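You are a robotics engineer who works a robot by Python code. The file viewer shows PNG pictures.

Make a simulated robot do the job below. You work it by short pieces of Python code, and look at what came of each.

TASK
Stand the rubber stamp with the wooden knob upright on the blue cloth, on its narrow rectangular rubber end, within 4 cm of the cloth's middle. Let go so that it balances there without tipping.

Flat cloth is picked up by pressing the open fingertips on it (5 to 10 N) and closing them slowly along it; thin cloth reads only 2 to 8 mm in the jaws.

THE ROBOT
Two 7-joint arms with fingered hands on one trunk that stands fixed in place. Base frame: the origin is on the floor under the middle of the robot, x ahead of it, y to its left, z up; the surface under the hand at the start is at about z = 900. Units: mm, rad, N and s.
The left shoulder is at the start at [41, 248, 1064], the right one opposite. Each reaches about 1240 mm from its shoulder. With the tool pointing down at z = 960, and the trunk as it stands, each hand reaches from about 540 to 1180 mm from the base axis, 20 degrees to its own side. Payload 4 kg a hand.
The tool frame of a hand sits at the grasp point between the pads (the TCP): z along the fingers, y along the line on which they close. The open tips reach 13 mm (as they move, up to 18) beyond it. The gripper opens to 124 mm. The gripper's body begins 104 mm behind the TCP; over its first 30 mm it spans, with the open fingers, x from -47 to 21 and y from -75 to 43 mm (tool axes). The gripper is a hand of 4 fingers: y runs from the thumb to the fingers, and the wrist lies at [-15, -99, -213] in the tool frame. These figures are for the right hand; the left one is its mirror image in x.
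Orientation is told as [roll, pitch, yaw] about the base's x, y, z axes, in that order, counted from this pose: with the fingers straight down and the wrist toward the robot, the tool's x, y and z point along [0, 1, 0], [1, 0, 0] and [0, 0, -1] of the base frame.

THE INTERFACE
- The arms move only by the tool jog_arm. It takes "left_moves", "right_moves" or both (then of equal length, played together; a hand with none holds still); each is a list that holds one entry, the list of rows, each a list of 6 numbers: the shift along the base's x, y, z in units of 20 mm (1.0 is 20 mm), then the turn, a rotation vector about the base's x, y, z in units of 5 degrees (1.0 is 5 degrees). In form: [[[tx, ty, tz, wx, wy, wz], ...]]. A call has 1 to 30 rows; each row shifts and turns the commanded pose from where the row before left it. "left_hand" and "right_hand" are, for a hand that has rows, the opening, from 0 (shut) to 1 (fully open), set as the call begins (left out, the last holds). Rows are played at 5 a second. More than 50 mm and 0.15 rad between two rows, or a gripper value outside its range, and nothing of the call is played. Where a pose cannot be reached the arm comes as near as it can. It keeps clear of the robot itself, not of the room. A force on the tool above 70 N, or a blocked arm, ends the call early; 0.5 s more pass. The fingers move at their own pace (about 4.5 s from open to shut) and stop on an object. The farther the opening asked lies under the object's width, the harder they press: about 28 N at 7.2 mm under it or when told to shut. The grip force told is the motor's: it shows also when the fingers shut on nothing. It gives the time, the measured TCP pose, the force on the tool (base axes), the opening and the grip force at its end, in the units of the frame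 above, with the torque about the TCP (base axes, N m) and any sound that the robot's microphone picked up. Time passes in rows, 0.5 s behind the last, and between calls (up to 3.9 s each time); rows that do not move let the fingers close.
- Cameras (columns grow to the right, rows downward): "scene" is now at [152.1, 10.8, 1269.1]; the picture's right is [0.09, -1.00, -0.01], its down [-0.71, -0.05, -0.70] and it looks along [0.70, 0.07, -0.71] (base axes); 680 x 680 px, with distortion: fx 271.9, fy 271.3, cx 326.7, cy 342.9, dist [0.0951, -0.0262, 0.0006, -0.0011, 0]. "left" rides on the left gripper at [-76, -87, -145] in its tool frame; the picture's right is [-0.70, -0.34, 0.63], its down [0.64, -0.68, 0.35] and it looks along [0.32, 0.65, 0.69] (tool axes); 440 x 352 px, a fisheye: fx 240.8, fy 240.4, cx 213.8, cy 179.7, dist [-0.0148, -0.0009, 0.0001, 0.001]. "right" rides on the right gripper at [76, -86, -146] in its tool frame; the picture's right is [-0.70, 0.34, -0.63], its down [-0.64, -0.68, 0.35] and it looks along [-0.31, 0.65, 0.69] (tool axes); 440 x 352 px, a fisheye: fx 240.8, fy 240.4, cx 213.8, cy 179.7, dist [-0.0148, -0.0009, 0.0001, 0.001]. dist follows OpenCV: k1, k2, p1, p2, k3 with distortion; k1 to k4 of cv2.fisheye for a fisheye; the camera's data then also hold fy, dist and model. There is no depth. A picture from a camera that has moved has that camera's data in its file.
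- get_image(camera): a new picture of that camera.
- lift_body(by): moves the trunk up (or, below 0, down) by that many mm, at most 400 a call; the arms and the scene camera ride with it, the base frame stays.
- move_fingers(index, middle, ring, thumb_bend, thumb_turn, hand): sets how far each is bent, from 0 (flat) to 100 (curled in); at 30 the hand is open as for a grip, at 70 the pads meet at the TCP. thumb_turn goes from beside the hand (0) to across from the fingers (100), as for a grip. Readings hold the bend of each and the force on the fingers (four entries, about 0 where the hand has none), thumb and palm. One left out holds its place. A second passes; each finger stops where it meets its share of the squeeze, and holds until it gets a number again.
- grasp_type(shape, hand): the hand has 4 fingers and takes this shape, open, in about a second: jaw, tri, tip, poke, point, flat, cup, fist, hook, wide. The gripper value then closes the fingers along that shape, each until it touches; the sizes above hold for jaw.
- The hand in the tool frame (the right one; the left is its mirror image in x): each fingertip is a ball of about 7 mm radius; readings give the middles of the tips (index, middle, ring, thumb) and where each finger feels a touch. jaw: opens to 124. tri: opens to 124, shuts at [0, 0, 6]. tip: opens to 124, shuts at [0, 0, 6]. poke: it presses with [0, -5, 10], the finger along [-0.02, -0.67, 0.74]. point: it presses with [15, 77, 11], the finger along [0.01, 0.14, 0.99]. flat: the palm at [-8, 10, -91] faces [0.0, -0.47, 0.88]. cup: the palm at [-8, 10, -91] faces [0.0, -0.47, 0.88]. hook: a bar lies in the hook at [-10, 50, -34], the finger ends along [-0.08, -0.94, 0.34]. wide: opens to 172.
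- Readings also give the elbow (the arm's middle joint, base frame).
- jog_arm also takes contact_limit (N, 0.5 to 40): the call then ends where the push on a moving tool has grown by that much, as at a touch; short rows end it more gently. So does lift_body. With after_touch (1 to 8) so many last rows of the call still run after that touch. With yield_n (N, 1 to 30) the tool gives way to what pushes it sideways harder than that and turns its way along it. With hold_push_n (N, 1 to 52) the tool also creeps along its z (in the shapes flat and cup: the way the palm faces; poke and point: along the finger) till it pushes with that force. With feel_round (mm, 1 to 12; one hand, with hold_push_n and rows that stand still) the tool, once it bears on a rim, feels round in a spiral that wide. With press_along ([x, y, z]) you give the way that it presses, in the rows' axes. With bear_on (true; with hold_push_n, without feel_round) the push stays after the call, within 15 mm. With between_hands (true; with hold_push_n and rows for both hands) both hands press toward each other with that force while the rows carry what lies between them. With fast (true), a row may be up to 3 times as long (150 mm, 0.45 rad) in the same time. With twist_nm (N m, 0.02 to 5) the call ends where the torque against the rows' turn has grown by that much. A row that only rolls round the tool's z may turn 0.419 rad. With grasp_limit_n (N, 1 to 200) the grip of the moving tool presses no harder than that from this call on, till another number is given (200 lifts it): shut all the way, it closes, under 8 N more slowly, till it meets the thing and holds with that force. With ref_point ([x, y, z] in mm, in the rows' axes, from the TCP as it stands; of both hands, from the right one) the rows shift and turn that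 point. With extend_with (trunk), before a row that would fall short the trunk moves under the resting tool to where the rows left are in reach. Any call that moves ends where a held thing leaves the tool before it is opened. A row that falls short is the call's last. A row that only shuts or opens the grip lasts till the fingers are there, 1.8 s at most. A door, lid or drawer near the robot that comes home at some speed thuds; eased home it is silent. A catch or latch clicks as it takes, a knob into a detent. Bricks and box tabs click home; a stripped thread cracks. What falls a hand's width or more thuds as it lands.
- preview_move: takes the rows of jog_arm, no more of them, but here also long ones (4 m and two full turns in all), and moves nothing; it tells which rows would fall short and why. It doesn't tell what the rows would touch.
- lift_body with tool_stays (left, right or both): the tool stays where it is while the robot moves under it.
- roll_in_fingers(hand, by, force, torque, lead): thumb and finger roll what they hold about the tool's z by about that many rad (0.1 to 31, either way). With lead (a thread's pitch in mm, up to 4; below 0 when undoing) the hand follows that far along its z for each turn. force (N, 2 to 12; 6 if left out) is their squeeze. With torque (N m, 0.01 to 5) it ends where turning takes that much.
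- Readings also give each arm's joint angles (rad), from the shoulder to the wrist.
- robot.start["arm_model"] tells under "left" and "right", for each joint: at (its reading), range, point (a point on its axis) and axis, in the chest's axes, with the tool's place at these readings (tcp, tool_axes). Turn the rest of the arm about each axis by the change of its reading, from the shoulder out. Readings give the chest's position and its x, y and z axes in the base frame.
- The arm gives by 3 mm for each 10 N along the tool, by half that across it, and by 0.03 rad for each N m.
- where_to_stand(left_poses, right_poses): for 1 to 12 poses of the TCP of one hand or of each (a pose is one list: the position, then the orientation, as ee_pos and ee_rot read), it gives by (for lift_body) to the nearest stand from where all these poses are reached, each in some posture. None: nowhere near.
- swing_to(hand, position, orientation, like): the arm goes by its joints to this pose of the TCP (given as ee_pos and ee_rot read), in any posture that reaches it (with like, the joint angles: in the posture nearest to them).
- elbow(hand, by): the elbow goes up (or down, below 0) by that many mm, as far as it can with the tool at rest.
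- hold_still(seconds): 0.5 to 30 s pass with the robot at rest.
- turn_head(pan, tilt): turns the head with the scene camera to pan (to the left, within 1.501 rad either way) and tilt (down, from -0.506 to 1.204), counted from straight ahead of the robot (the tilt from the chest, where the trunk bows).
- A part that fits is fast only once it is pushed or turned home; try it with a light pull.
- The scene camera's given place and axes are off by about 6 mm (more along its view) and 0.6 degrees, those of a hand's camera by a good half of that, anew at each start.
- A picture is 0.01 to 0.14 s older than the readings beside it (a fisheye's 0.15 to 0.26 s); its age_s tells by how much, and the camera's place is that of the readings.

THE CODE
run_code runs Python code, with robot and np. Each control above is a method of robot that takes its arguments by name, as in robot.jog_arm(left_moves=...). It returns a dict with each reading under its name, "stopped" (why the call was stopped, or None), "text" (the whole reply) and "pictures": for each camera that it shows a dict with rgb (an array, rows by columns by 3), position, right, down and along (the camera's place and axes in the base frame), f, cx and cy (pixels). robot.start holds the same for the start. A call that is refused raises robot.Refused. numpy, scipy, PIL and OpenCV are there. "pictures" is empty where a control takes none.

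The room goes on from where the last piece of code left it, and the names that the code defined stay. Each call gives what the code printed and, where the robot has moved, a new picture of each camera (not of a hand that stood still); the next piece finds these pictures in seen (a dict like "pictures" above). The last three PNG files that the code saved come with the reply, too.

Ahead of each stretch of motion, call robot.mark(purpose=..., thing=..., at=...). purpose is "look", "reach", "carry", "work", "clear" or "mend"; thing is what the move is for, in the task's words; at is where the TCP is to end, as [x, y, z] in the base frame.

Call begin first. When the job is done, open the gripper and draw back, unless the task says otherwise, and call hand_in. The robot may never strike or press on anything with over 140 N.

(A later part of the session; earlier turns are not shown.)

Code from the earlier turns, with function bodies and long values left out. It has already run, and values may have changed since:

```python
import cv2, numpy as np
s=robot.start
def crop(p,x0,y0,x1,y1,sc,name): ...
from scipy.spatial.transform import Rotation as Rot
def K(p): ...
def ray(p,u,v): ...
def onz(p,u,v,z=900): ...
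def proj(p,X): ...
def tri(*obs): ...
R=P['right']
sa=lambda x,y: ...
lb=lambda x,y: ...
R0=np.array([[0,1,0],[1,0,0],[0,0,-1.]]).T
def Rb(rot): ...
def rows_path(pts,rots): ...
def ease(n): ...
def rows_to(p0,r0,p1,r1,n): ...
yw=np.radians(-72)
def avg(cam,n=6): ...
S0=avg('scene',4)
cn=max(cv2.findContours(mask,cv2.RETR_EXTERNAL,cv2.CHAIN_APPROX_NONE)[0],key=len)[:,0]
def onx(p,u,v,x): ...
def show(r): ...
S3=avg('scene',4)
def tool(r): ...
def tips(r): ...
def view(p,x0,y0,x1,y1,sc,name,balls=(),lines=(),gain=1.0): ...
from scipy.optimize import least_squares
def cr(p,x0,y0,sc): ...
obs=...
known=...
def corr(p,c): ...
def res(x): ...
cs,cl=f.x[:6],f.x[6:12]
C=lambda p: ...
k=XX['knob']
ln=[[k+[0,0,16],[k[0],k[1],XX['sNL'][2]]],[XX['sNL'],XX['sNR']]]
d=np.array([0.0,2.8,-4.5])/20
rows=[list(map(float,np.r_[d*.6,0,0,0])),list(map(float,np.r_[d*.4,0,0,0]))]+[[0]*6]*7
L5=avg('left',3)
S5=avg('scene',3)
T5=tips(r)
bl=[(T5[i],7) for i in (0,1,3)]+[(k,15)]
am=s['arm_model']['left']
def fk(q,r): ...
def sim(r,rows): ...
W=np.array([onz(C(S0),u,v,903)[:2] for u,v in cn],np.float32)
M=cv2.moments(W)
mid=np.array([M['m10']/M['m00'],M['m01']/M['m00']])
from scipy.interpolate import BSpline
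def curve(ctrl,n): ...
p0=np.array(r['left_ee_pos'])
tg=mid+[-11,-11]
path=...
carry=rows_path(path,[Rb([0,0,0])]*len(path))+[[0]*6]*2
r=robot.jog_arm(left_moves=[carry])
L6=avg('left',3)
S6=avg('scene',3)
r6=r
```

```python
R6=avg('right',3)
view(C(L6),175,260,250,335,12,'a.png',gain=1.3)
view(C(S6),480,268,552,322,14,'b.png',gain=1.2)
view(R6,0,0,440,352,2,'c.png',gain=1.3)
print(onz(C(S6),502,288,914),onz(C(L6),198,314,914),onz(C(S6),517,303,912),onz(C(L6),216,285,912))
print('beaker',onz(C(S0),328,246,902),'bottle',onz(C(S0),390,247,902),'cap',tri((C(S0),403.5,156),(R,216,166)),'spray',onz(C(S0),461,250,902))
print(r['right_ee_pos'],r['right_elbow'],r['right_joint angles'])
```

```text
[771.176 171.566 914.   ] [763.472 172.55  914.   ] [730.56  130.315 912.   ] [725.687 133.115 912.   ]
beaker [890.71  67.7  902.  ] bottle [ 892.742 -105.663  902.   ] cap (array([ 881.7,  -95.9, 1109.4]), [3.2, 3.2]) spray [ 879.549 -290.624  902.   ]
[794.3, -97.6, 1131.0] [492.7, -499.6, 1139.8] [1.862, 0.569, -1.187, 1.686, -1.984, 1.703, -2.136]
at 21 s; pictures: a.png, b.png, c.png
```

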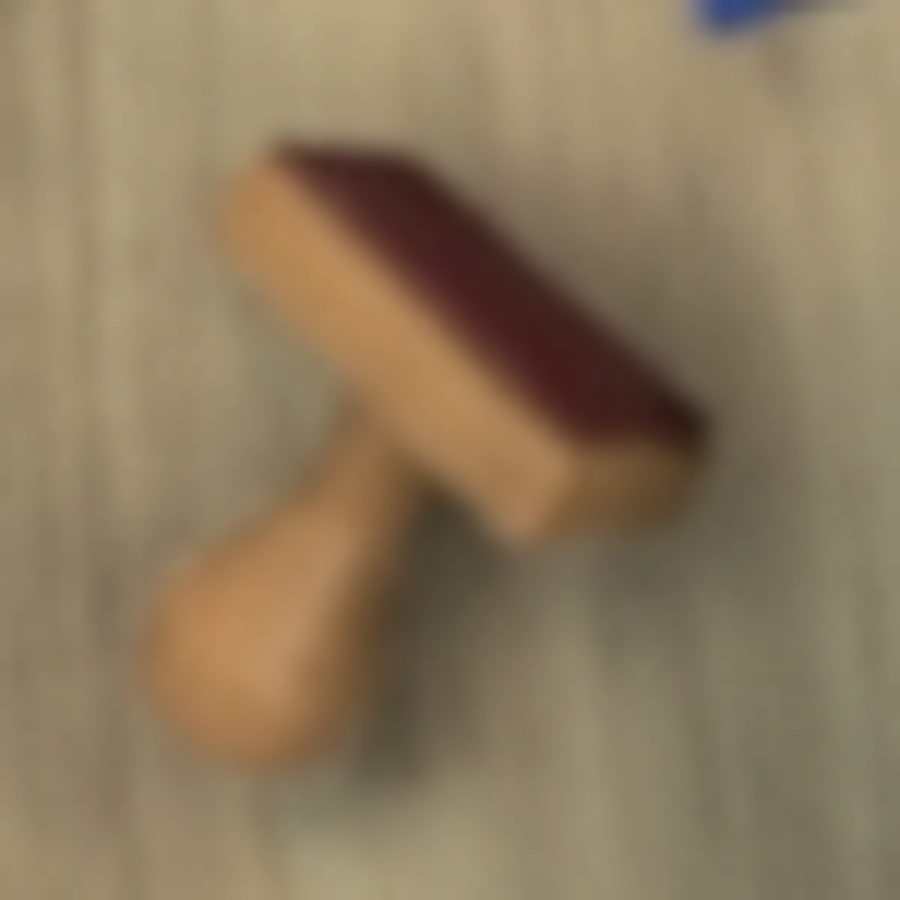

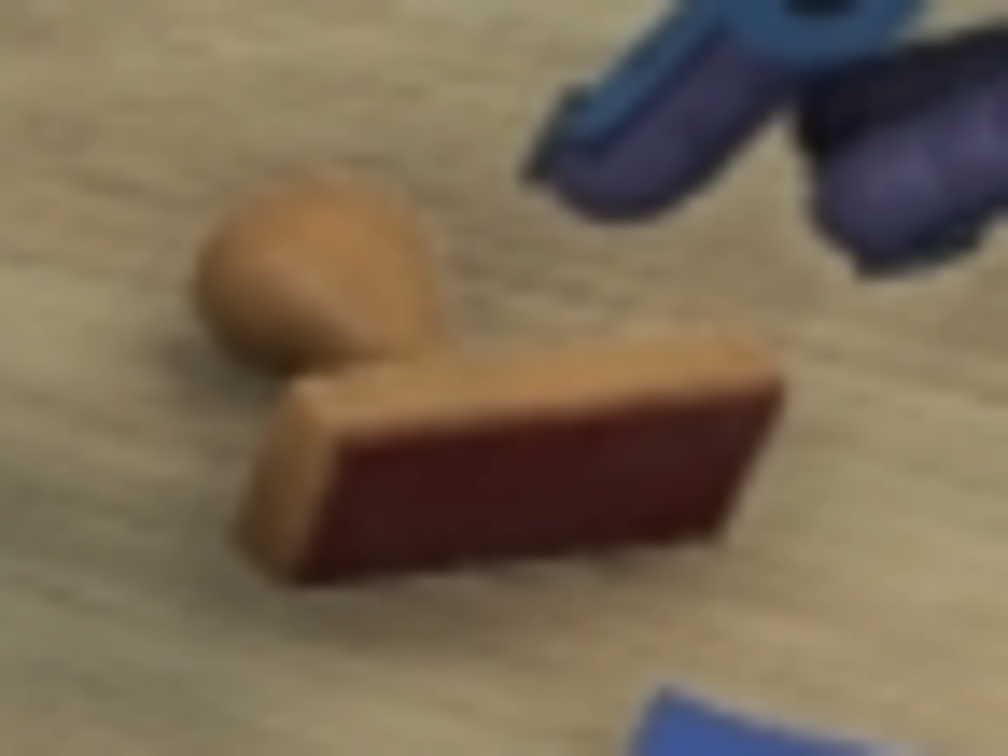

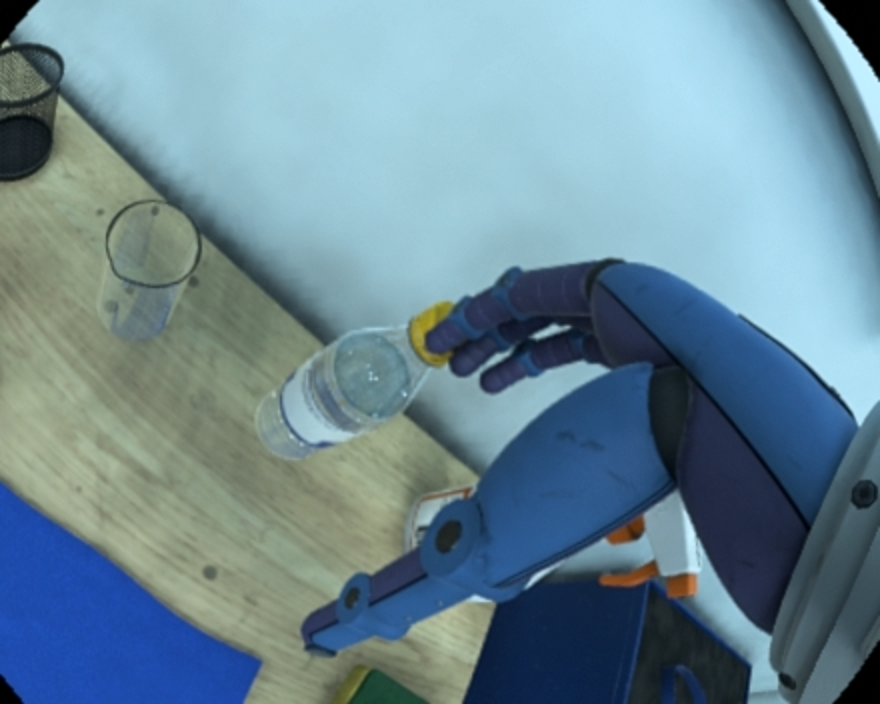

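```python
l6=cr(C(L6),175,260,12);s6=cr(C(S6),480,268,14)
# model axes: x long side, y short side, z from rubber to knob
def mpts(Lh,Wh,hk): return np.array([[Lh,Wh,0],[-Lh,Wh,0],[-Lh,-Wh,0],[Lh,-Wh,0],[0,0,hk]])
ob=[[l6(575,450),s6(338,440)],[l6(272,152),s6(785,385)],[l6(405,148),s6(720,540)],[l6(712,425),s6(292,587)],[l6(255,655),s6(315,275)]]
def lying(az,el):
    z=np.array([np.cos(az)*np.cos(el),np.sin(az)*np.cos(el),np.sin(el)]);x=np.array([-np.sin(az),np.cos(az),0]);return np.stack([x,np.cross(z,x),z],1)
def res2(x):
    X=x[:3]+mpts(*x[5:8])@lying(x[3],x[4]).T;o=[]
    for Xi,oo in zip(X,ob):
        for j,(p,u,v) in enumerate(oo): o+=list((proj(p,Xi)[0]+x[8+2*j:10+2*j]-[u,v])/.5)
    return np.r_[o,x[8:12]/1.2,(X[4,2]-914.3)/.7,(x[7]-61.5)/1.5,(x[2]-911.5)/1]
f2=least_squares(res2,[728,130,912,.8,.05,28,11,61,0,0,0,0]);print(f2.x,np.degrees(f2.x[3:5]),np.sqrt(np.mean(f2.fun**2)))
so,sR=f2.x[:3],lying(*f2.x[3:5]);Lh,Wh,hk=f2.x[5:8]
prof=[(17,8.5),(22,7),(28,6.3),(34,6.5),(40,8),(46,10.5),(54,13.3),(62,14.3),(70,11.5),(75,6),(76.5,0)]
def model(p,o,Rm):
    ls=[]
    for (a,b,h) in [(Lh,Wh,0),(Lh+1,Wh+1,3),(Lh+1,Wh+1,17)]:
        ls.append(o+np.array([[a,b,h],[-a,b,h],[-a,-b,h],[a,-b,h],[a,b,h]])@Rm.T)
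    n=np.cross(Rm[:,2],o+40*Rm[:,2]-p['position']);n/=np.linalg.norm(n)
    for sg in (1,-1): ls.append([o+h*Rm[:,2]+sg*rr*n for h,rr in prof])
    return ls
view(C(L6),175,260,250,335,12,'a.png',[(so+hk*sR[:,2],14.3)],model(C(L6),so,sR),gain=1.3)
view(C(S6),480,268,552,322,14,'b.png',[(so+hk*sR[:,2],14.3)],model(C(S6),so,sR),gain=1.2)
view(C(S3),385,215,425,255,22,'c.png',[],model(C(S3),np.array([910,499.9,900]),Rot.from_euler('z',-72.5,degrees=True).as_matrix()),gain=1.2)
```

```text
[727.919 130.591 913.304   0.771   0.001  29.222  12.602  60.42    1.01
   0.059   0.831  -0.614] [44.185  0.034] 0.886559346912014
at 21 s; pictures: a.png, b.png, c.png
```

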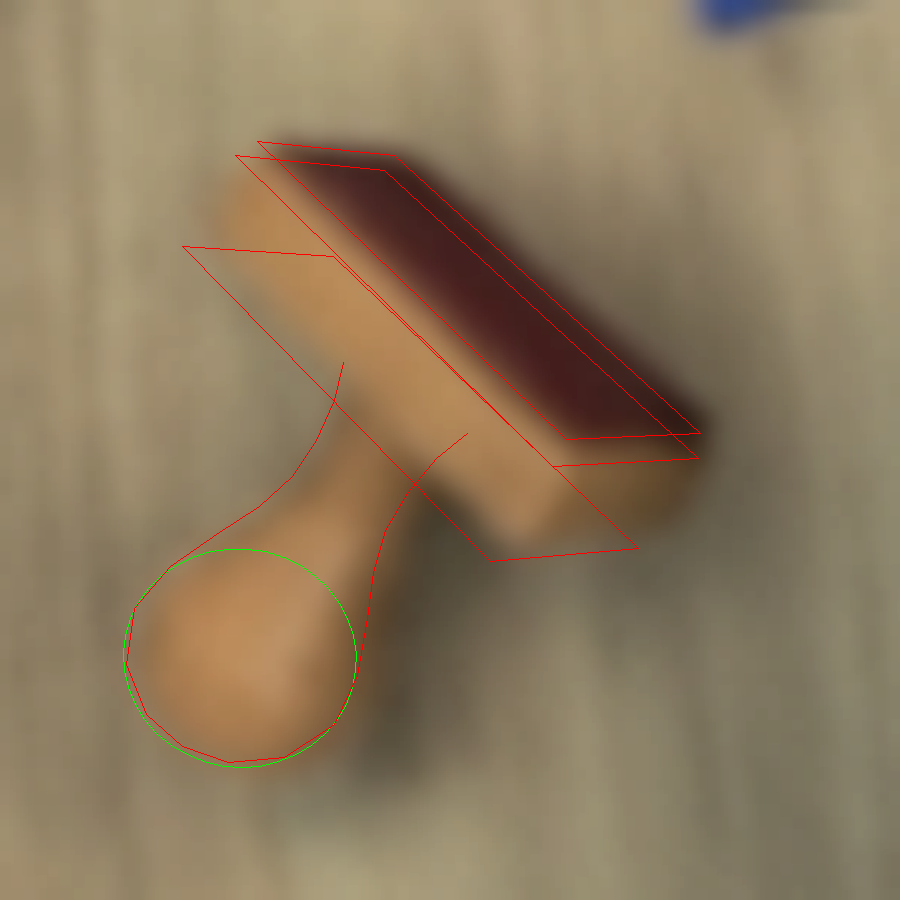

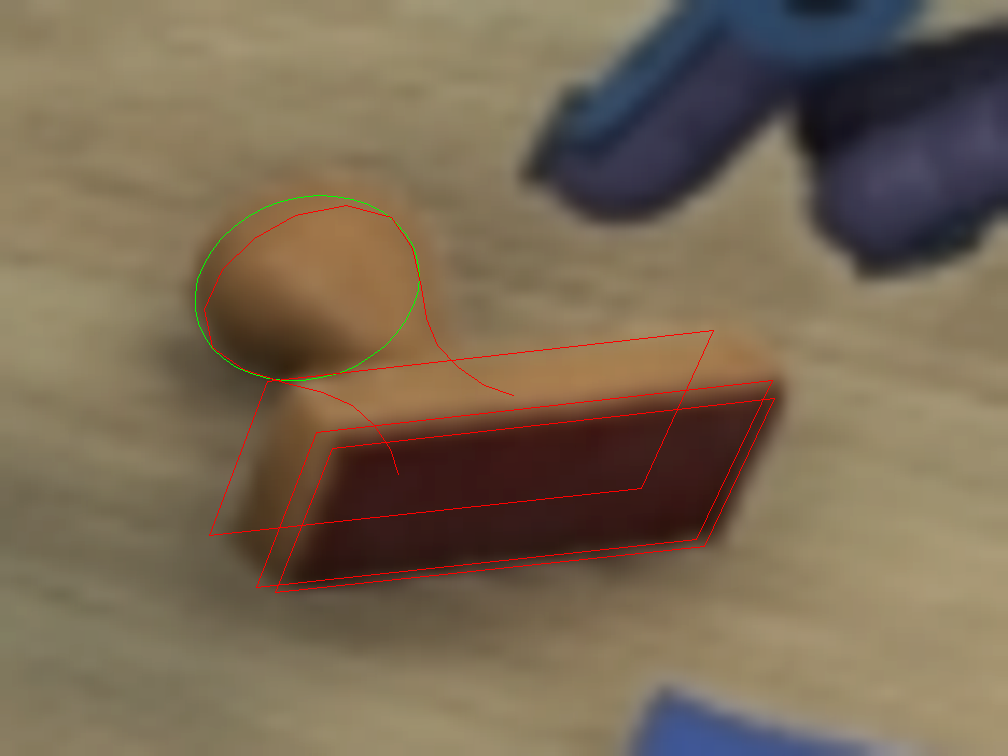

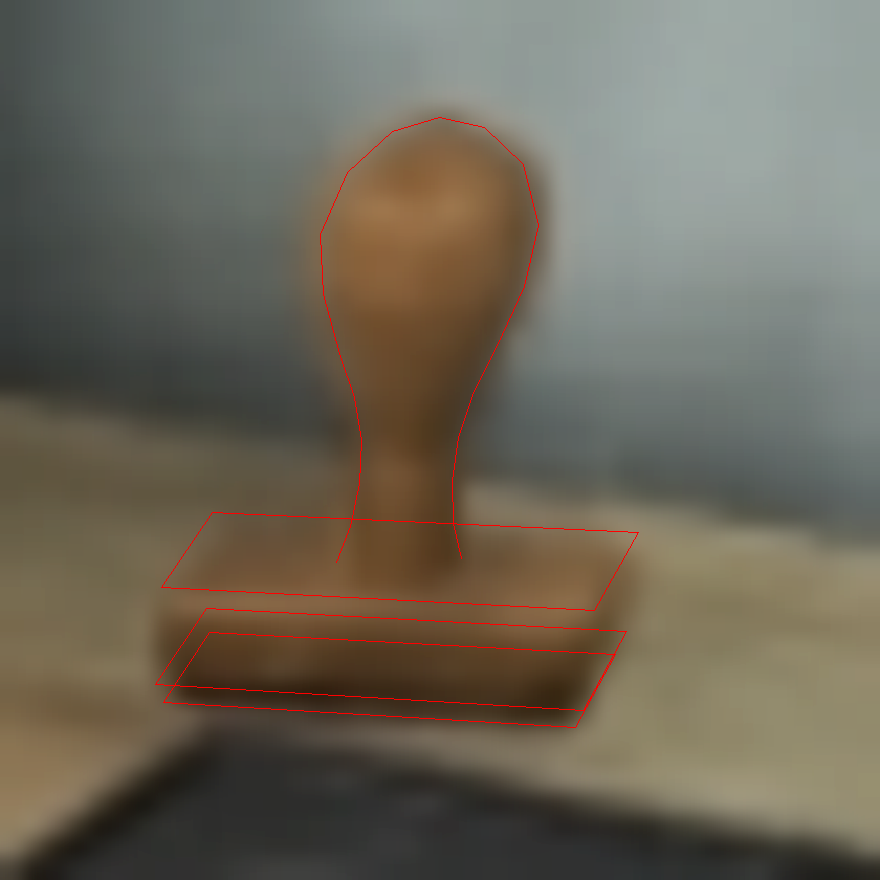

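```python
def tool(r,h='left'): return np.array(r[h+'_ee_pos']),Rb(r[h+'_ee_rot']).as_matrix()@R0
def tips(r,h='left'):
    p,M=tool(r,h); return p+np.array(r[h+'_fingertips'])@M.T
def fk(q,r,h):
    am=s['arm_model'][h];Rm=np.eye(3);t=np.zeros(3);pts=[]
    for i in range(7):
        p=np.array(am['point'][i]);a=np.array(am['axis'][i]);pts.append(Rm@p+t)
        Ri=Rot.from_rotvec(a/np.linalg.norm(a)*(q[i]-am['at'][i])).as_matrix()
        t=t+Rm@(p-Ri@p);Rm=Rm@Ri
    Cm=np.array(r['chest axes']).T;c=np.array(r['chest position'])
    return c+Cm@(Rm@am['tcp']+t),Cm@Rm@np.array(am['tool_axes']).T,[c+Cm@p for p in pts]
def sim(r,rows,h,q=None):
    q=np.array(r[h+'_joint angles']) if q is None else np.array(q);out=[]
    for row in rows:
        for _ in range(4):
            p,M,_p=fk(q,r,h);J=np.zeros((6,7))
            for j in range(7):
                dq=q.copy();dq[j]+=1e-4;p2,M2,_p=fk(dq,r,h);J[:3,j]=(p2-p)/1e-4;J[3:,j]=Rot.from_matrix(M2@np.linalg.inv(M)).as_rotvec()/1e-4
            q=q+np.linalg.pinv(J)@np.r_[np.array(row[:3])*20,np.radians(np.array(row[3:])*5)]/4
        p,M,pp=fk(q,r,h);out.append((p.round(),pp[3].round(),pp[5].round(),q.round(3)))
    return out
def slerp(A,B,ts):
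    w=(B*A.inv()).as_rotvec(); return [Rot.from_rotvec(w*t)*A for t in ts]
p,M=tool(r6);_,_,pp=fk(r6['left_joint angles'],r6,'left')
wr=p+M@[15,-99,-213]
view(C(S6),440,15,640,300,4,'a.png',[(wr,45),(wr,55)])
so=np.array([728.5,129.3,912.5]);sR=lying(np.radians(44),np.radians(2))
neck=so+35*sR[:,2];print('neck',neck)
ay=np.array([np.cos(np.radians(-46)),np.sin(np.radians(-46)),0])
Gp=Rot.from_rotvec(-ay*np.radians(15))*Rb([0,0,np.radians(-46)])
print('pick axes',(Gp.as_matrix()@R0).T)
u_tool=(Gp.as_matrix()@R0).T@sR[:,2];print('stamp up in tool',u_tool)
def upright(G,u_tool,yaw):
    u=G.as_matrix()@R0@u_tool;ax=np.cross(u,[0,0,1]);ang=np.arctan2(np.linalg.norm(ax),u[2])
    return Rb([0,0,np.radians(yaw)])*Rot.from_rotvec(ax/np.linalg.norm(ax)*ang)*G
pr=np.array(r['right_ee_pos']);Mp=Gp.as_matrix()@R0
pre=neck-Mp[:,2]*65
path=curve([pr,pr+[-40,30,15],[750,120,1110],pre+[0,0,40],pre],20)
ap=rows_path(path,slerp(Rb(r['right_ee_rot']),Gp,ease(20)))
dn=rows_path([pre,neck+[0,0,4]],[Gp,Gp])
o=sim(r,ap+dn,'right')
for a in o[::2]: print(a)
for yaw in (45,65):
    Gf=upright(Gp,u_tool,yaw);print(yaw,(Gf.as_matrix()@R0).T)
    path=curve([neck+[0,0,4],neck+[0,0,50],[650,50,975],[552,-55,975],[552,-55,938]],20)
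    rw=rows_path(path,slerp(Gp,Gf,ease(20)))
    for a in sim(r,rw,'right',o[-1][3])[1::3]: print(a)
print('cab',onx(C(S0),595,208,980),onz(C(S0),505,490,60),'sponge',onz(C(S0),467,295,900),onz(C(S0),515,300,900))
```

```text
neck [753.662 153.598 913.721]
pick axes [[ 0.695  0.671 -0.259]
 [ 0.695 -0.719  0.   ]
 [-0.186 -0.18  -0.966]]
stamp up in tool [ 0.956  0.    -0.292]
(array([ 785.,  -99., 1137.]), array([ 491., -500., 1140.]), array([ 686., -113., 1350.]), array([ 1.864,  0.567, -1.188,  1.689, -1.984,  1.71 , -2.128]))
(array([ 773.,  -85., 1140.]), array([ 495., -489., 1148.]), array([ 674.,  -92., 1354.]), array([ 1.88 ,  0.543, -1.198,  1.701, -1.989,  1.758, -2.066]))
(array([ 759.,  -55., 1141.]), array([ 507., -461., 1160.]), array([ 662.,  -49., 1356.]), array([ 1.903,  0.484, -1.222,  1.699, -1.999,  1.834, -1.963]))
(array([ 750.,  -13., 1135.]), array([ 522., -417., 1171.]), array([ 657.,    9., 1350.]), array([ 1.921,  0.393, -1.257,  1.664, -2.014,  1.919, -1.842]))
(array([ 746.,   36., 1121.]), array([ 536., -362., 1177.]), array([ 660.,   76., 1336.]), array([ 1.931,  0.285, -1.298,  1.595, -2.027,  2.001, -1.722]))
(array([ 747.,   83., 1100.]), array([ 546., -303., 1176.]), array([ 669.,  141., 1314.]), array([ 1.928,  0.172, -1.339,  1.5  , -2.037,  2.072, -1.613]))
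(array([ 750.,  123., 1069.]), array([ 551., -251., 1166.]), array([ 683.,  197., 1283.]), array([ 1.91 ,  0.072, -1.378,  1.399, -2.046,  2.125, -1.519]))
(array([ 754.,  149., 1034.]), array([ 553., -214., 1149.]), array([ 697.,  236., 1246.]), array([ 1.879,  0.   , -1.411,  1.314, -2.055,  2.162, -1.442]))
(array([ 756.,  160., 1003.]), array([ 554., -193., 1132.]), array([ 708.,  255., 1213.]), array([ 1.848, -0.038, -1.436,  1.262, -2.06 ,  2.187, -1.383]))
(array([757., 162., 984.]), array([ 554., -186., 1121.]), array([ 714.,  262., 1193.]), array([ 1.828, -0.052, -1.448,  1.242, -2.062,  2.202, -1.349]))
(array([744., 150., 923.]), array([ 559., -206., 1083.]), array([ 702.,  251., 1132.]), array([ 1.754, -0.013, -1.474,  1.329, -2.078,  2.188, -1.275]))
45 [[ 0.005  0.292  0.956]
 [ 1.    -0.017  0.   ]
 [ 0.017  0.956 -0.292]]
(array([743., 149., 932.]), array([ 560., -217., 1084.]), array([ 696.,  241., 1144.]), array([ 1.756,  0.008, -1.453,  1.364, -2.079,  2.167, -1.266]))
(array([722., 129., 961.]), array([ 560., -286., 1078.]), array([ 652.,  176., 1181.]), array([ 1.738,  0.138, -1.359,  1.585, -2.085,  2.079, -1.2  ]))
(array([677.,  84., 975.]), array([ 540., -397., 1039.]), array([ 579.,   59., 1188.]), array([ 1.652,  0.354, -1.238,  1.923, -2.128,  1.9  , -1.121]))
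(array([624.,  31., 980.]), array([ 479., -517.,  977.]), array([ 507.,  -71., 1157.]), array([ 1.495,  0.603, -1.105,  2.227, -2.211,  1.607, -1.094]))
(array([575., -19., 980.]), array([ 377., -622.,  922.]), array([ 455., -181., 1101.]), array([ 1.272,  0.855, -0.97 ,  2.422, -2.296,  1.204, -1.106]))
(array([541., -54., 965.]), array([ 276., -685.,  899.]), array([ 429., -249., 1035.]), array([ 1.035,  1.044, -0.886,  2.493, -2.401,  0.788, -1.107]))
(array([535., -59., 947.]), array([ 244., -695.,  885.]), array([ 429., -264.,  995.]), array([ 0.92 ,  1.081, -0.867,  2.483, -2.486,  0.611, -1.098]))
65 [[-0.095  0.276  0.956]
 [ 0.946  0.326  0.   ]
 [-0.311  0.904 -0.292]]
(array([743., 149., 932.]), array([ 560., -218., 1084.]), array([ 697.,  240., 1145.]), array([ 1.756,  0.009, -1.451,  1.363, -2.077,  2.163, -1.275]))
(array([722., 129., 961.]), array([ 560., -290., 1076.]), array([ 658.,  169., 1184.]), array([ 1.733,  0.146, -1.347,  1.581, -2.067,  2.054, -1.251]))
(array([677.,  84., 976.]), array([ 536., -406., 1030.]), array([ 596.,   43., 1193.]), array([ 1.631,  0.37 , -1.204,  1.902, -2.07 ,  1.838, -1.244]))
(array([625.,  31., 981.]), array([ 470., -526.,  959.]), array([ 542.,  -96., 1162.]), array([ 1.444,  0.621, -1.032,  2.167, -2.062,  1.495, -1.321]))
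(array([576., -20., 981.]), array([ 367., -622.,  900.]), array([ 510., -209., 1103.]), array([ 1.197,  0.851, -0.863,  2.307, -1.969,  1.061, -1.493]))
(array([544., -55., 966.]), array([ 279., -674.,  877.]), array([ 499., -276., 1035.]), array([ 0.977,  1.003, -0.776,  2.336, -1.768,  0.675, -1.77 ]))
(array([539., -61., 949.]), array([ 256., -680.,  863.]), array([ 504., -289.,  995.]), array([ 0.888,  1.023, -0.767,  2.313, -1.619,  0.539, -1.977]))
cab [ 980.    -618.662  966.587] [ 573.645 -644.001   60.   ] sponge [ 677.127 -255.223  900.   ] [ 663.084 -346.351  900.   ]
at 21 s; pictures: a.png
```

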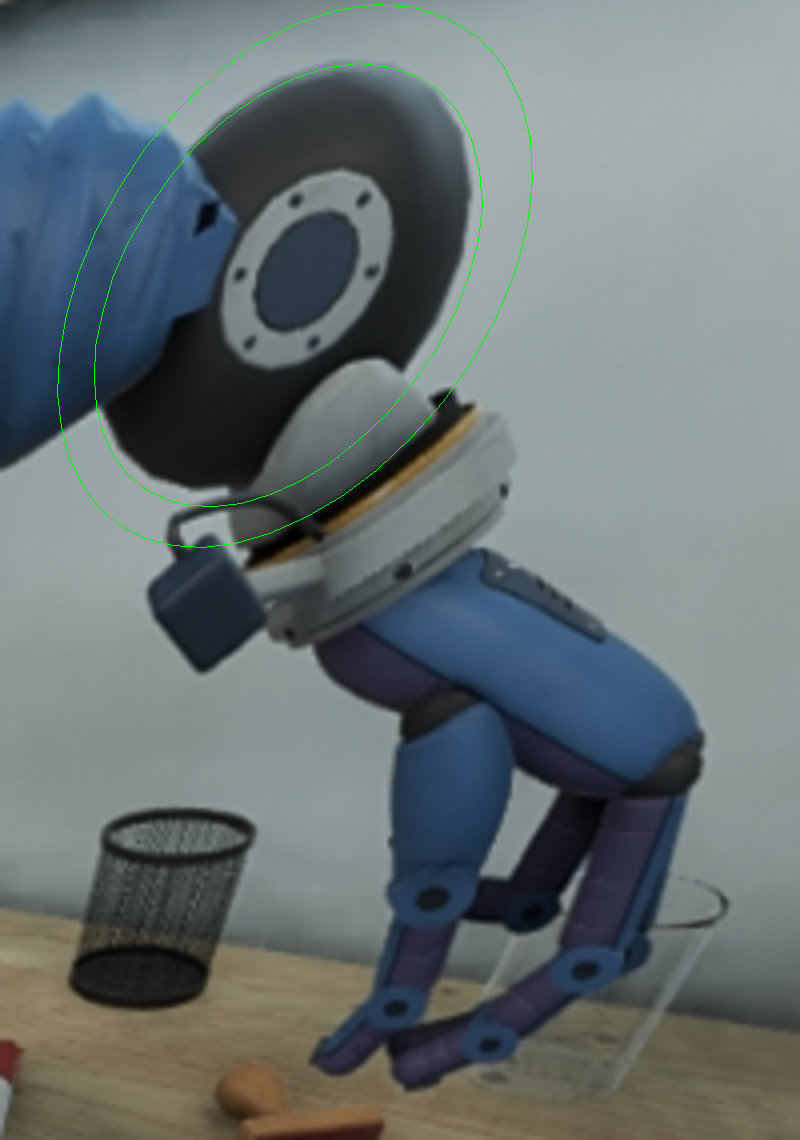

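```python
def jac(q,r,h):
    p,M,pp=fk(q,r,h);J=np.zeros((6,7));e=np.zeros(7)
    for j in range(7):
        dq=q.copy();dq[j]+=1e-4;p2,M2,p3=fk(dq,r,h);J[:3,j]=(p2-p)/1e-4/300;J[3:,j]=Rot.from_matrix(M2@np.linalg.inv(M)).as_rotvec()/1e-4;e[j]=(p3[3][2]-pp[3][2])/1e-4
    return J,e,pp
def raise_el(q,r,h,by):
    q=np.array(q,float);z0=fk(q,r,h)[2][3][2]
    for _ in range(400):
        J,e,pp=jac(q,r,h)
        if pp[3][2]>=z0+by:break
        n=np.linalg.svd(J)[2][-1];q=q+0.01*n*np.sign(n@e)
    return q
for by in (200,300):
    q1=raise_el(r['right_joint angles'],r,'right',by);print('by',by,q1,fk(q1,r,'right')[2][3])
    o=sim(r,ap+dn,'right',q1)
    for a in o[::5]: print(a)
    for yaw in (60,):
        Gf=upright(Gp,u_tool,yaw)
        path=curve([neck+[0,0,4],neck+[0,0,50],[650,50,975],[552,-55,975],[552,-55,938]],20)
        rw=rows_path(path,slerp(Gp,Gf,ease(20)))
        for a in sim(r,rw,'right',o[-1][3])[1::3]: print('   ',a)
pl=np.array(r['left_ee_pos'])
lrows=rows_to(pl,r['left_ee_rot'],[600,520,1110],[0,0,yw],16)
for a in sim(r,lrows,'left')[3::4]: print('L',a)
```

```text
by 200 [ 2.41   0.573 -1.945  1.686 -1.578  1.218 -2.032] [ 400.798 -502.963 1340.783]
(array([ 785., -100., 1137.]), array([ 401., -502., 1342.]), array([ 686., -114., 1350.]), array([ 2.413,  0.57 , -1.946,  1.689, -1.578,  1.224, -2.024]))
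(array([ 754.,  -36., 1139.]), array([ 412., -435., 1378.]), array([ 659.,  -23., 1354.]), array([ 2.455,  0.429, -1.962,  1.687, -1.553,  1.357, -1.793]))
(array([ 747.,   82., 1099.]), array([ 448., -282., 1385.]), array([ 669.,  140., 1314.]), array([ 2.421,  0.125, -1.998,  1.502, -1.463,  1.549, -1.515]))
(array([ 755.,  155., 1017.]), array([ 477., -165., 1334.]), array([ 703.,  247., 1228.]), array([ 2.311, -0.101, -2.065,  1.286, -1.386,  1.688, -1.329]))
(array([744., 150., 923.]), array([ 498., -155., 1293.]), array([ 702.,  250., 1132.]), array([ 2.227, -0.123, -2.125,  1.331, -1.39 ,  1.669, -1.183]))
    (array([743., 149., 932.]), array([ 496., -170., 1302.]), array([ 697.,  239., 1144.]), array([ 2.241, -0.094, -2.107,  1.366, -1.4  ,  1.633, -1.177]))
    (array([722., 129., 961.]), array([ 486., -255., 1332.]), array([ 656.,  170., 1184.]), array([ 2.299,  0.073, -2.041,  1.584, -1.462,  1.458, -1.117]))
    (array([676.,  85., 975.]), array([ 462., -395., 1332.]), array([ 591.,   47., 1192.]), array([ 2.322,  0.347, -1.99 ,  1.91 , -1.631,  1.18 , -1.019]))
    (array([622.,  33., 980.]), array([ 416., -543., 1273.]), array([ 533.,  -90., 1160.]), array([ 2.266,  0.664, -1.961,  2.185, -1.896,  0.871, -0.96 ]))
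    (array([573., -17., 979.]), array([ 347., -654., 1181.]), array([ 496., -203., 1101.]), array([ 2.132,  0.955, -1.937,  2.338, -2.134,  0.536, -0.987]))
    (array([539., -52., 964.]), array([ 290., -705., 1110.]), array([ 482., -270., 1033.]), array([ 1.963,  1.129, -1.917,  2.376, -2.301,  0.218, -1.031]))
    (array([534., -58., 946.]), array([ 280., -712., 1073.]), array([ 486., -284.,  993.]), array([ 1.811,  1.16 , -1.844,  2.355, -2.399,  0.093, -1.029]))
by 300 [ 2.667  0.43  -2.33   1.686 -1.323  0.933 -2.07 ] [ 344.404 -442.393 1439.302]
(array([ 785., -101., 1137.]), array([ 343., -441., 1441.]), array([ 686., -115., 1350.]), array([ 2.67 ,  0.426, -2.33 ,  1.689, -1.322,  0.938, -2.062]))
(array([ 754.,  -37., 1139.]), array([ 340., -364., 1473.]), array([ 659.,  -23., 1354.]), array([ 2.713,  0.271, -2.333,  1.687, -1.278,  1.05 , -1.844]))
(array([ 747.,   82., 1099.]), array([ 371., -207., 1463.]), array([ 670.,  140., 1314.]), array([ 2.652, -0.031, -2.333,  1.502, -1.146,  1.259, -1.594]))
(array([ 755.,  155., 1017.]), array([ 409.,  -95., 1397.]), array([ 703.,  246., 1228.]), array([ 2.512, -0.253, -2.387,  1.287, -1.042,  1.435, -1.422]))
(array([744., 149., 922.]), array([ 431.,  -76., 1361.]), array([ 702.,  250., 1132.]), array([ 2.431, -0.296, -2.443,  1.332, -1.041,  1.401, -1.281]))
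    (array([743., 149., 932.]), array([ 428.,  -89., 1372.]), array([ 696.,  239., 1144.]), array([ 2.453, -0.268, -2.427,  1.366, -1.05 ,  1.357, -1.275]))
    (array([721., 130., 961.]), array([ 406., -164., 1424.]), array([ 656.,  170., 1183.]), array([ 2.552, -0.116, -2.376,  1.585, -1.118,  1.129, -1.215]))
    (array([674.,  87., 974.]), array([ 372., -284., 1463.]), array([ 590.,   48., 1191.]), array([ 2.654,  0.114, -2.385,  1.91 , -1.322,  0.751, -1.07 ]))
    (array([618.,  36., 978.]), array([ 344., -424., 1448.]), array([ 532.,  -89., 1159.]), array([ 2.685,  0.386, -2.457,  2.185, -1.868,  0.395, -0.724]))
    (array([571., -16., 978.]), array([ 334., -614., 1291.]), array([ 496., -203., 1100.]), array([ 2.45 ,  0.828, -2.312,  2.339, -2.392,  0.332, -0.61 ]))
    (array([538., -53., 962.]), array([ 293., -696., 1155.]), array([ 481., -270., 1032.]), array([ 2.148,  1.089, -2.131,  2.376, -2.667,  0.154, -0.629]))
    (array([533., -59., 944.]), array([ 283., -710., 1092.]), array([ 485., -285.,  992.]), array([ 1.902,  1.148, -1.95 ,  2.355, -2.782,  0.069, -0.634]))
L (array([ 601.,  173., 1051.]), array([ 302.,  660., 1244.]), array([ 584.,  270., 1265.]), array([ 2.366,  0.982, -1.922,  2.056,  2.136, -0.965, -0.302]))
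L (array([ 597.,  314., 1077.]), array([ 220.,  718., 1194.]), array([ 579.,  412., 1290.]), array([ 2.401,  1.197, -1.907,  1.987,  2.212, -1.175, -0.519]))
L (array([ 592.,  455., 1102.]), array([ 163.,  745., 1156.]), array([ 575.,  554., 1316.]), array([ 2.438,  1.339, -1.892,  1.835,  2.255, -1.399, -0.718]))
L (array([ 590.,  519., 1114.]), array([ 148.,  750., 1145.]), array([ 573.,  618., 1327.]), array([ 2.453,  1.377, -1.885,  1.74 ,  2.263, -1.5  , -0.805]))
at 21 s; pictures: none, as the robot has not moved
```

```python
robot.mark(purpose="mend",thing="fallen rubber stamp: left hand makes room, right hand comes in",at=[750,-45,1140])
lrows=rows_to(pl,r['left_ee_rot'],[600,520,1110],[0,0,yw],16)
rrows=rows_to(pr,r['right_ee_rot'],[750,-45,1140],[0,0,np.radians(-8)],16)
r=robot.jog_arm(left_moves=[lrows],right_moves=[rrows],left_hand=1.0)
print(r['stopped'])
if not r['stopped']:
    r=robot.elbow(hand='right',by=230); print(r['stopped'])
    r=robot.turn_head(pan=0.05,tilt=0.55)
print(r['text'])
```

```text
None
None
time: 30.1
left_ee_pos: [600.8, 520.1, 1109.7]
left_ee_rot: [0.001, 0.0, -1.259]
left_force: [0.0, 0.2, 0.6]
left_torque: [0.0, 0.06, 0.0]
left_opening: 117.6
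left_finger_force: 0.0
left_shape: tri
left_bend: [30.0, 30.0, 95.0, 32.0, 98.0]
left_finger forces: [0.0, 0.0, 0.0, 0.0, 0.1, 0.0]
left_fingertips: [[-9.3, 69.1, 4.7], [9.1, 69.0, 5.8], [24.6, -9.7, -66.8], [-0.6, -69.2, 1.1]]
left_joint angles: [2.429, 1.367, -1.859, 1.733, 2.258, -1.501, -0.799]
left_elbow: [151.4, 747.7, 1147.2]
right_ee_pos: [748.5, -45.2, 1141.1]
right_ee_rot: [0.0, -0.001, -0.14]
right_force: [-0.1, -0.6, 0.0]
right_torque: [0.02, -0.01, -0.01]
right_opening: 123.7
right_finger_force: 0.2
right_shape: jaw
right_bend: [30.0, 30.0, 30.0, 30.0, 98.0]
right_finger forces: [0.0, 0.1, 0.0, 0.0, 0.0, 0.1]
right_fingertips: [[7.9, 68.4, 4.6], [-9.4, 69.4, 4.8], [-26.8, 70.4, 1.0], [-0.2, -68.9, 1.0]]
right_joint angles: [2.555, 0.461, -2.065, 1.751, -1.499, 1.218, -1.792]
right_elbow: [375.0, -451.7, 1407.1]
trunk travel left (down, up): [-227.0, 251.0]
chest position: [7.3, 2.6, 1067.5]
chest axes: [[0.9878, -0.0005, -0.1559], [0.0, 1.0, -0.0031], [0.1559, 0.003, 0.9878]]
head pan, tilt: [0.051, 0.55]
stops so far: 1
at 30 s; pictures: scene, right, left
```

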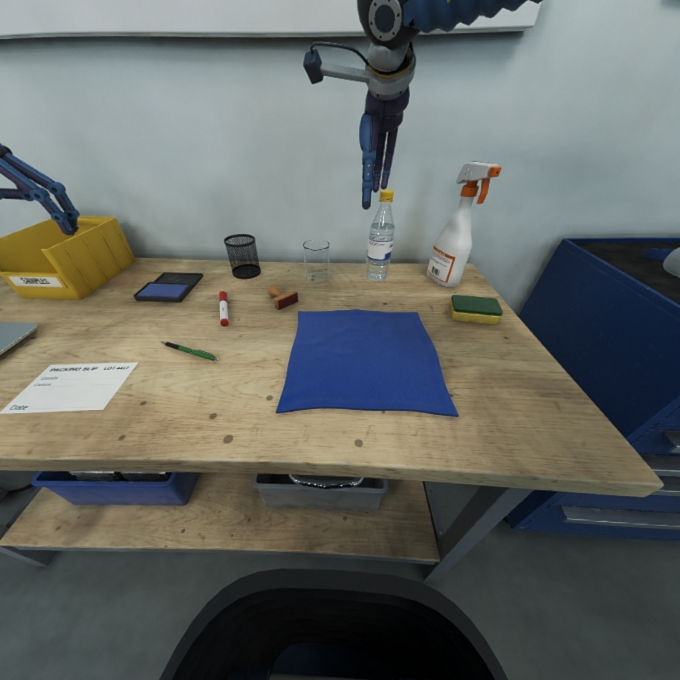

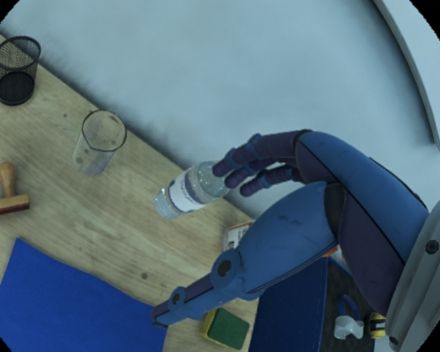

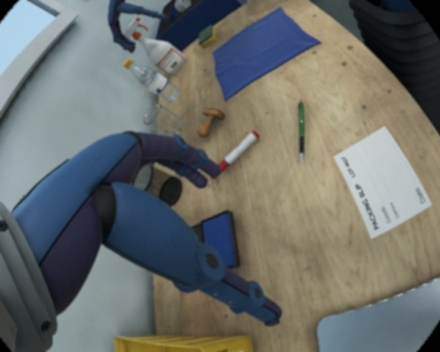

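```python
S7=avg('scene',3);R7=avg('right',3);L7=avg('left',3);r7=r
pr=np.array(r['right_ee_pos']);pre=neck-Mp[:,2]*45
path=curve([pr,[745,70,1125],pre-Mp[:,2]*70,pre],18)
ap=rows_path(path,slerp(Rb(r['right_ee_rot']),Gp,ease(18)))
pv=robot.preview_move(right_moves=[ap+rows_path([pre,neck],[Gp,Gp])])['text'];print(pv)
def show(r): print('\n'.join(l for l in r['text'].split('\n') if not l.startswith(('left_','chest','trunk','head'))))
if pv.startswith('every row'):
    robot.mark(purpose="mend",thing="fallen rubber stamp, by its neck",at=[float(a) for a in neck])
    r=robot.grasp_type(shape='tri',hand='right')
    r=robot.jog_arm(right_moves=[ap],right_hand=0.36)
    show(r)
    S8=avg('scene',3);R8=avg('right',3);L8=avg('left',3);r8=r
    T8=tips(r,'right');bl=[(T8[i],7) for i in (0,1,3)]
    view(R8,120,160,270,310,7,'a.png',bl,model(R8,so,sR),gain=1.4)
    view(C(S8),245,240,325,320,12,'b.png',bl,model(C(S8),so,sR),gain=1.2)
    view(C(L8),165,85,245,155,12,'c.png',bl,model(C(L8),so,sR),gain=1.3)
```

```text
every row is in reach
right fingertips at the last pose, as now bent (base frame): [[807.0, 107.0, 908.0], [795.0, 96.0, 912.0], [785.0, 85.0, 921.0], [706.0, 202.0, 914.0]]
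time: 42.7
right_ee_pos: [761.3, 161.4, 960.0]
right_ee_rot: [-0.26, 0.002, -0.798]
right_force: [-0.7, 0.3, 0.3]
right_torque: [-0.04, 0.02, 0.01]
right_opening: 45.9
right_finger_force: 0.1
right_shape: tri
right_bend: [56.0, 56.0, 95.0, 55.0, 100.0]
right_finger forces: [0.0, 0.0, 0.1, 0.0, 0.0, 0.0]
right_fingertips: [[9.2, 29.4, 4.5], [-9.9, 29.7, 4.8], [-23.9, -9.8, -67.0], [-0.2, -30.4, 7.4]]
right_joint angles: [2.098, -0.056, -1.862, 1.271, -1.607, 1.885, -1.234]
right_elbow: [525.9, -185.2, 1241.1]
right joints allow a turn about the tool's z of: [0.698, -1.745]
stops so far: 1
at 48 s; pictures: scene, right, a.png, b.png, c.png
```

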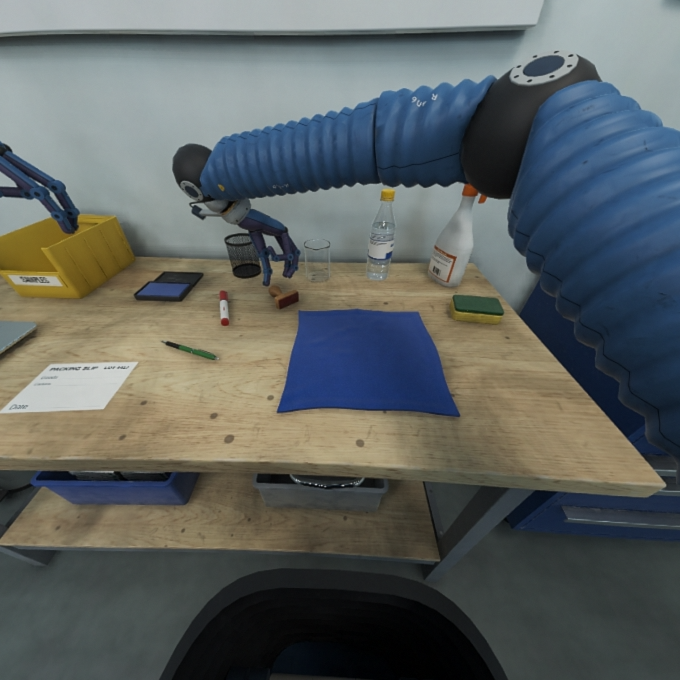

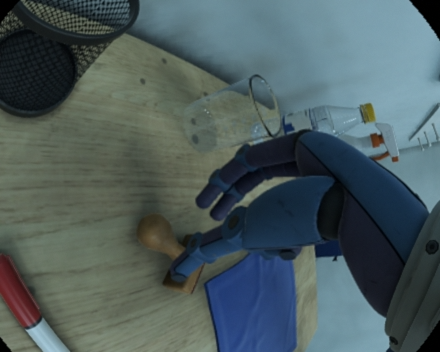

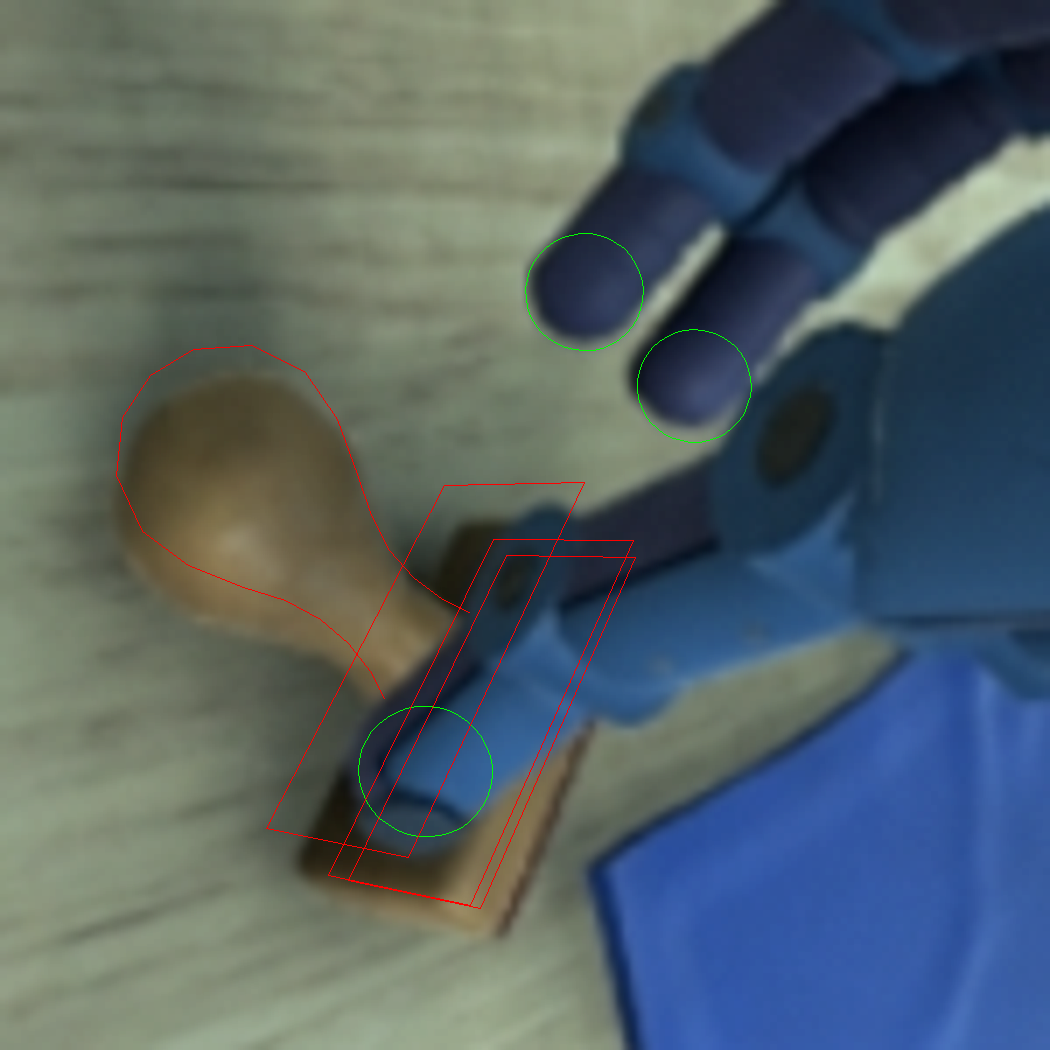

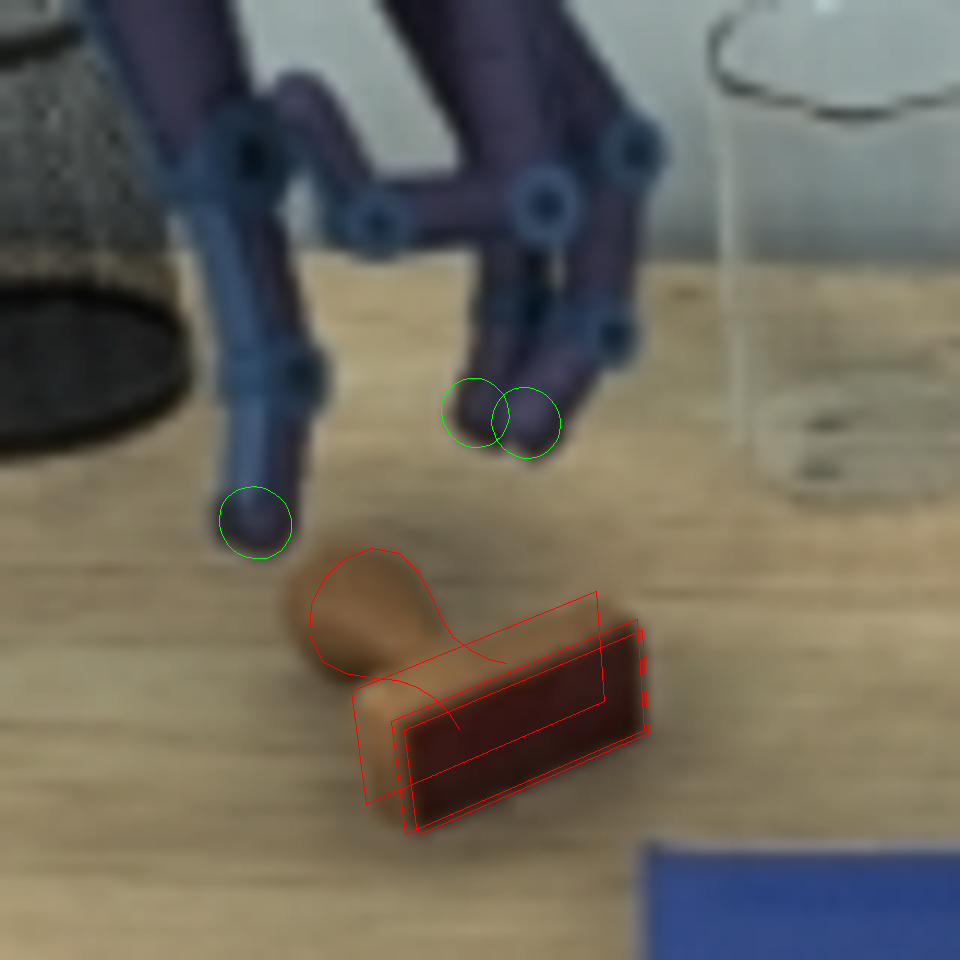

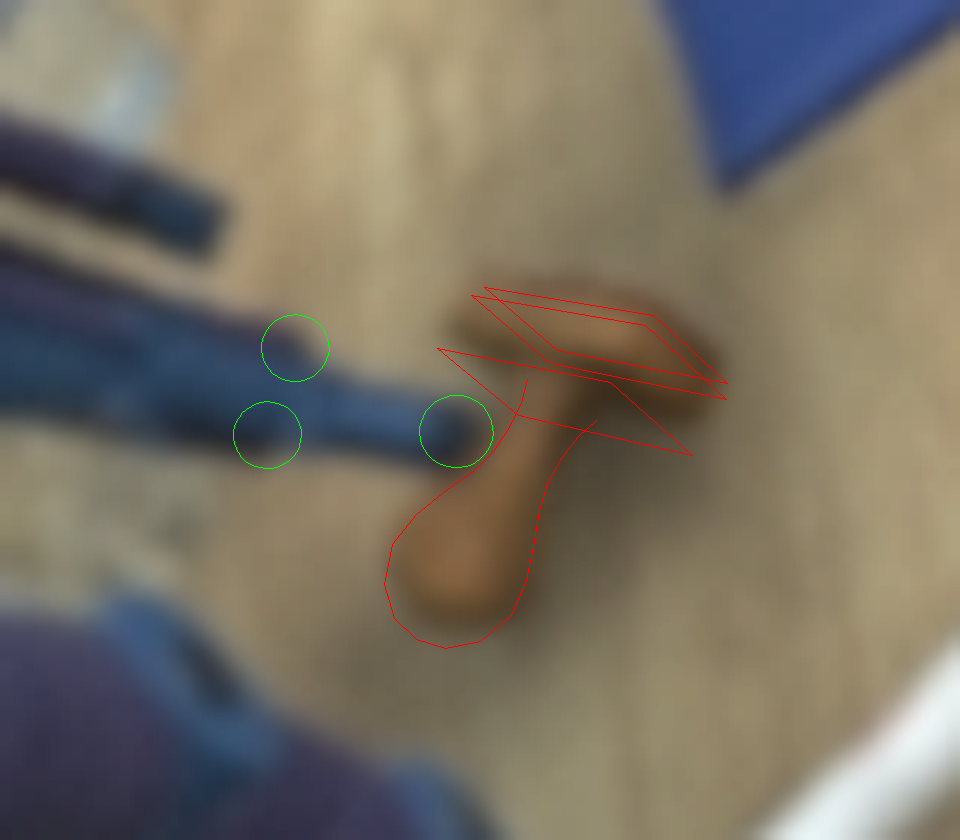

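```python
r8c=cr(R8,120,160,7);s8=cr(S8,245,240,12);l8=cr(L8,165,85,12);l6=cr(L6,175,260,12);s6=cr(S6,480,268,14)
for p in (R,R6,R7,R8): p['cam']=2
def ci(p): return p.get('cam',1 if p['model']=='fisheye' else 0)
obs['cc']=[r8c(590,868),s8(641,848),l8(722,200),cr(L6,170,150,7)(447,793),s6(660,682)]
known2=known+[(T8[0],r8c(585,285)),(T8[1],r8c(683,372)),(T8[3],s8(258,521)),(T8[0],s8(481,410)),(T8[1],s8(530,425)),(T8[3],l8(445,432)),(tips(r6)[3],s6(618,160))]
ob=[[l6(575,450),s6(338,440),s8(403,733),r8c(500,937)],[l6(272,152),s6(785,385),s8(642,628)],[l6(405,148),s6(720,540),s8(647,727)],[l6(712,425),s6(292,587),s8(413,830)],[l6(255,655),s6(315,275),s8(353,612),l8(456,558),r8c(238,498)],[r8c(295,870)]]
names=list(obs)
def res3(x):
    cc=x[:18].reshape(3,6);m=x[18:27];X=x[27:].reshape(-1,3);o=[]
    g=lambda p:corr(p,cc[ci(p)])
    for n,Xi in zip(names,X):
        for p,u,v in obs[n]: o+=list((proj(g(p),Xi)[0]-[u,v])/0.9)
    for Xi,(p,u,v) in known2: o+=list((proj(g(p),Xi)[0]-[u,v])/0.6)
    Y=m[:3]+np.r_[mpts(*m[5:8]),[[m[5]+1,-m[6]-.5,m[8]]]]@lying(m[3],m[4]).T
    for Xi,oo in zip(Y,ob):
        for p,u,v in oo: o+=list((proj(g(p),Xi)[0]-[u,v])/.7)
    return np.r_[o,cc[0]/[4,4,6,.4,.4,.4],(cc[1:]/[2.2,2.2,3.5,.25,.25,.25]).ravel()]
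x0=np.r_[cs,cl,np.zeros(6),so,.77,.03,29,12,60,14,np.concatenate([tri(*obs[n])[0] for n in names])]
f3=least_squares(res3,x0);cc=f3.x[:18].reshape(3,6);m=f3.x[18:27]
sd=np.sqrt(np.diag(np.linalg.inv(f3.jac.T@f3.jac)))
print(cc,m,np.degrees(m[3:5]),sd[18:27],np.sqrt(np.mean(f3.fun**2)));XX=dict(zip(names,f3.x[27:].reshape(-1,3)));print(XX['knob'],XX['cc'],XX['sp2'])
C=lambda p,i=None:corr(p,cc[ci(p) if i is None else i])
so,sR=m[:3],lying(m[3],m[4]);Lh,Wh,hk=m[5:8];print('knob',so+hk*sR[:,2])
prof=[(14,8),(20,7),(27,6.6),(33,7),(39,8.7),(45,11),(53,13.7),(60,14.5),(68,11.8),(73,6),(74.5,0)]
def model(p,o,Rm):
    ls=[]
    for (a,b,h) in [(Lh,Wh,0),(Lh+1,Wh+.5,14)]:
        ls.append(o+np.array([[a,b,h],[-a,b,h],[-a,-b,h],[a,-b,h],[a,b,h]])@Rm.T)
    n=np.cross(Rm[:,2],o+40*Rm[:,2]-p['position']);n/=np.linalg.norm(n)
    for sg in (1,-1): ls.append([o+h*Rm[:,2]+sg*rr*n for h,rr in prof])
    return ls
view(C(R8),120,160,270,310,7,'a.png',bl,model(C(R8),so,sR),gain=1.4)
view(C(R7),0,150,70,230,11,'b.png',[],model(C(R7),so,sR),gain=1.4)
```

```text
[[ 2.48   5.098  1.255 -0.021  0.194  0.292]
 [-1.689  2.57   0.151  0.414 -0.037 -0.068]
 [ 0.316  1.104  0.655 -0.003  0.087 -0.002]] [723.464 129.614 916.435   0.77   -0.004  28.896  12.309  59.716  15.01 ] [44.143 -0.254] [0.884 0.501 0.787 0.012 0.017 0.415 0.477 0.832 1.418] 0.561831343995179
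[909.597 499.298 961.724] [695.962 104.685 906.263] [836.251 454.213 901.481]
knob [766.316 171.203 916.17 ]
at 48 s; pictures: a.png, b.png
```

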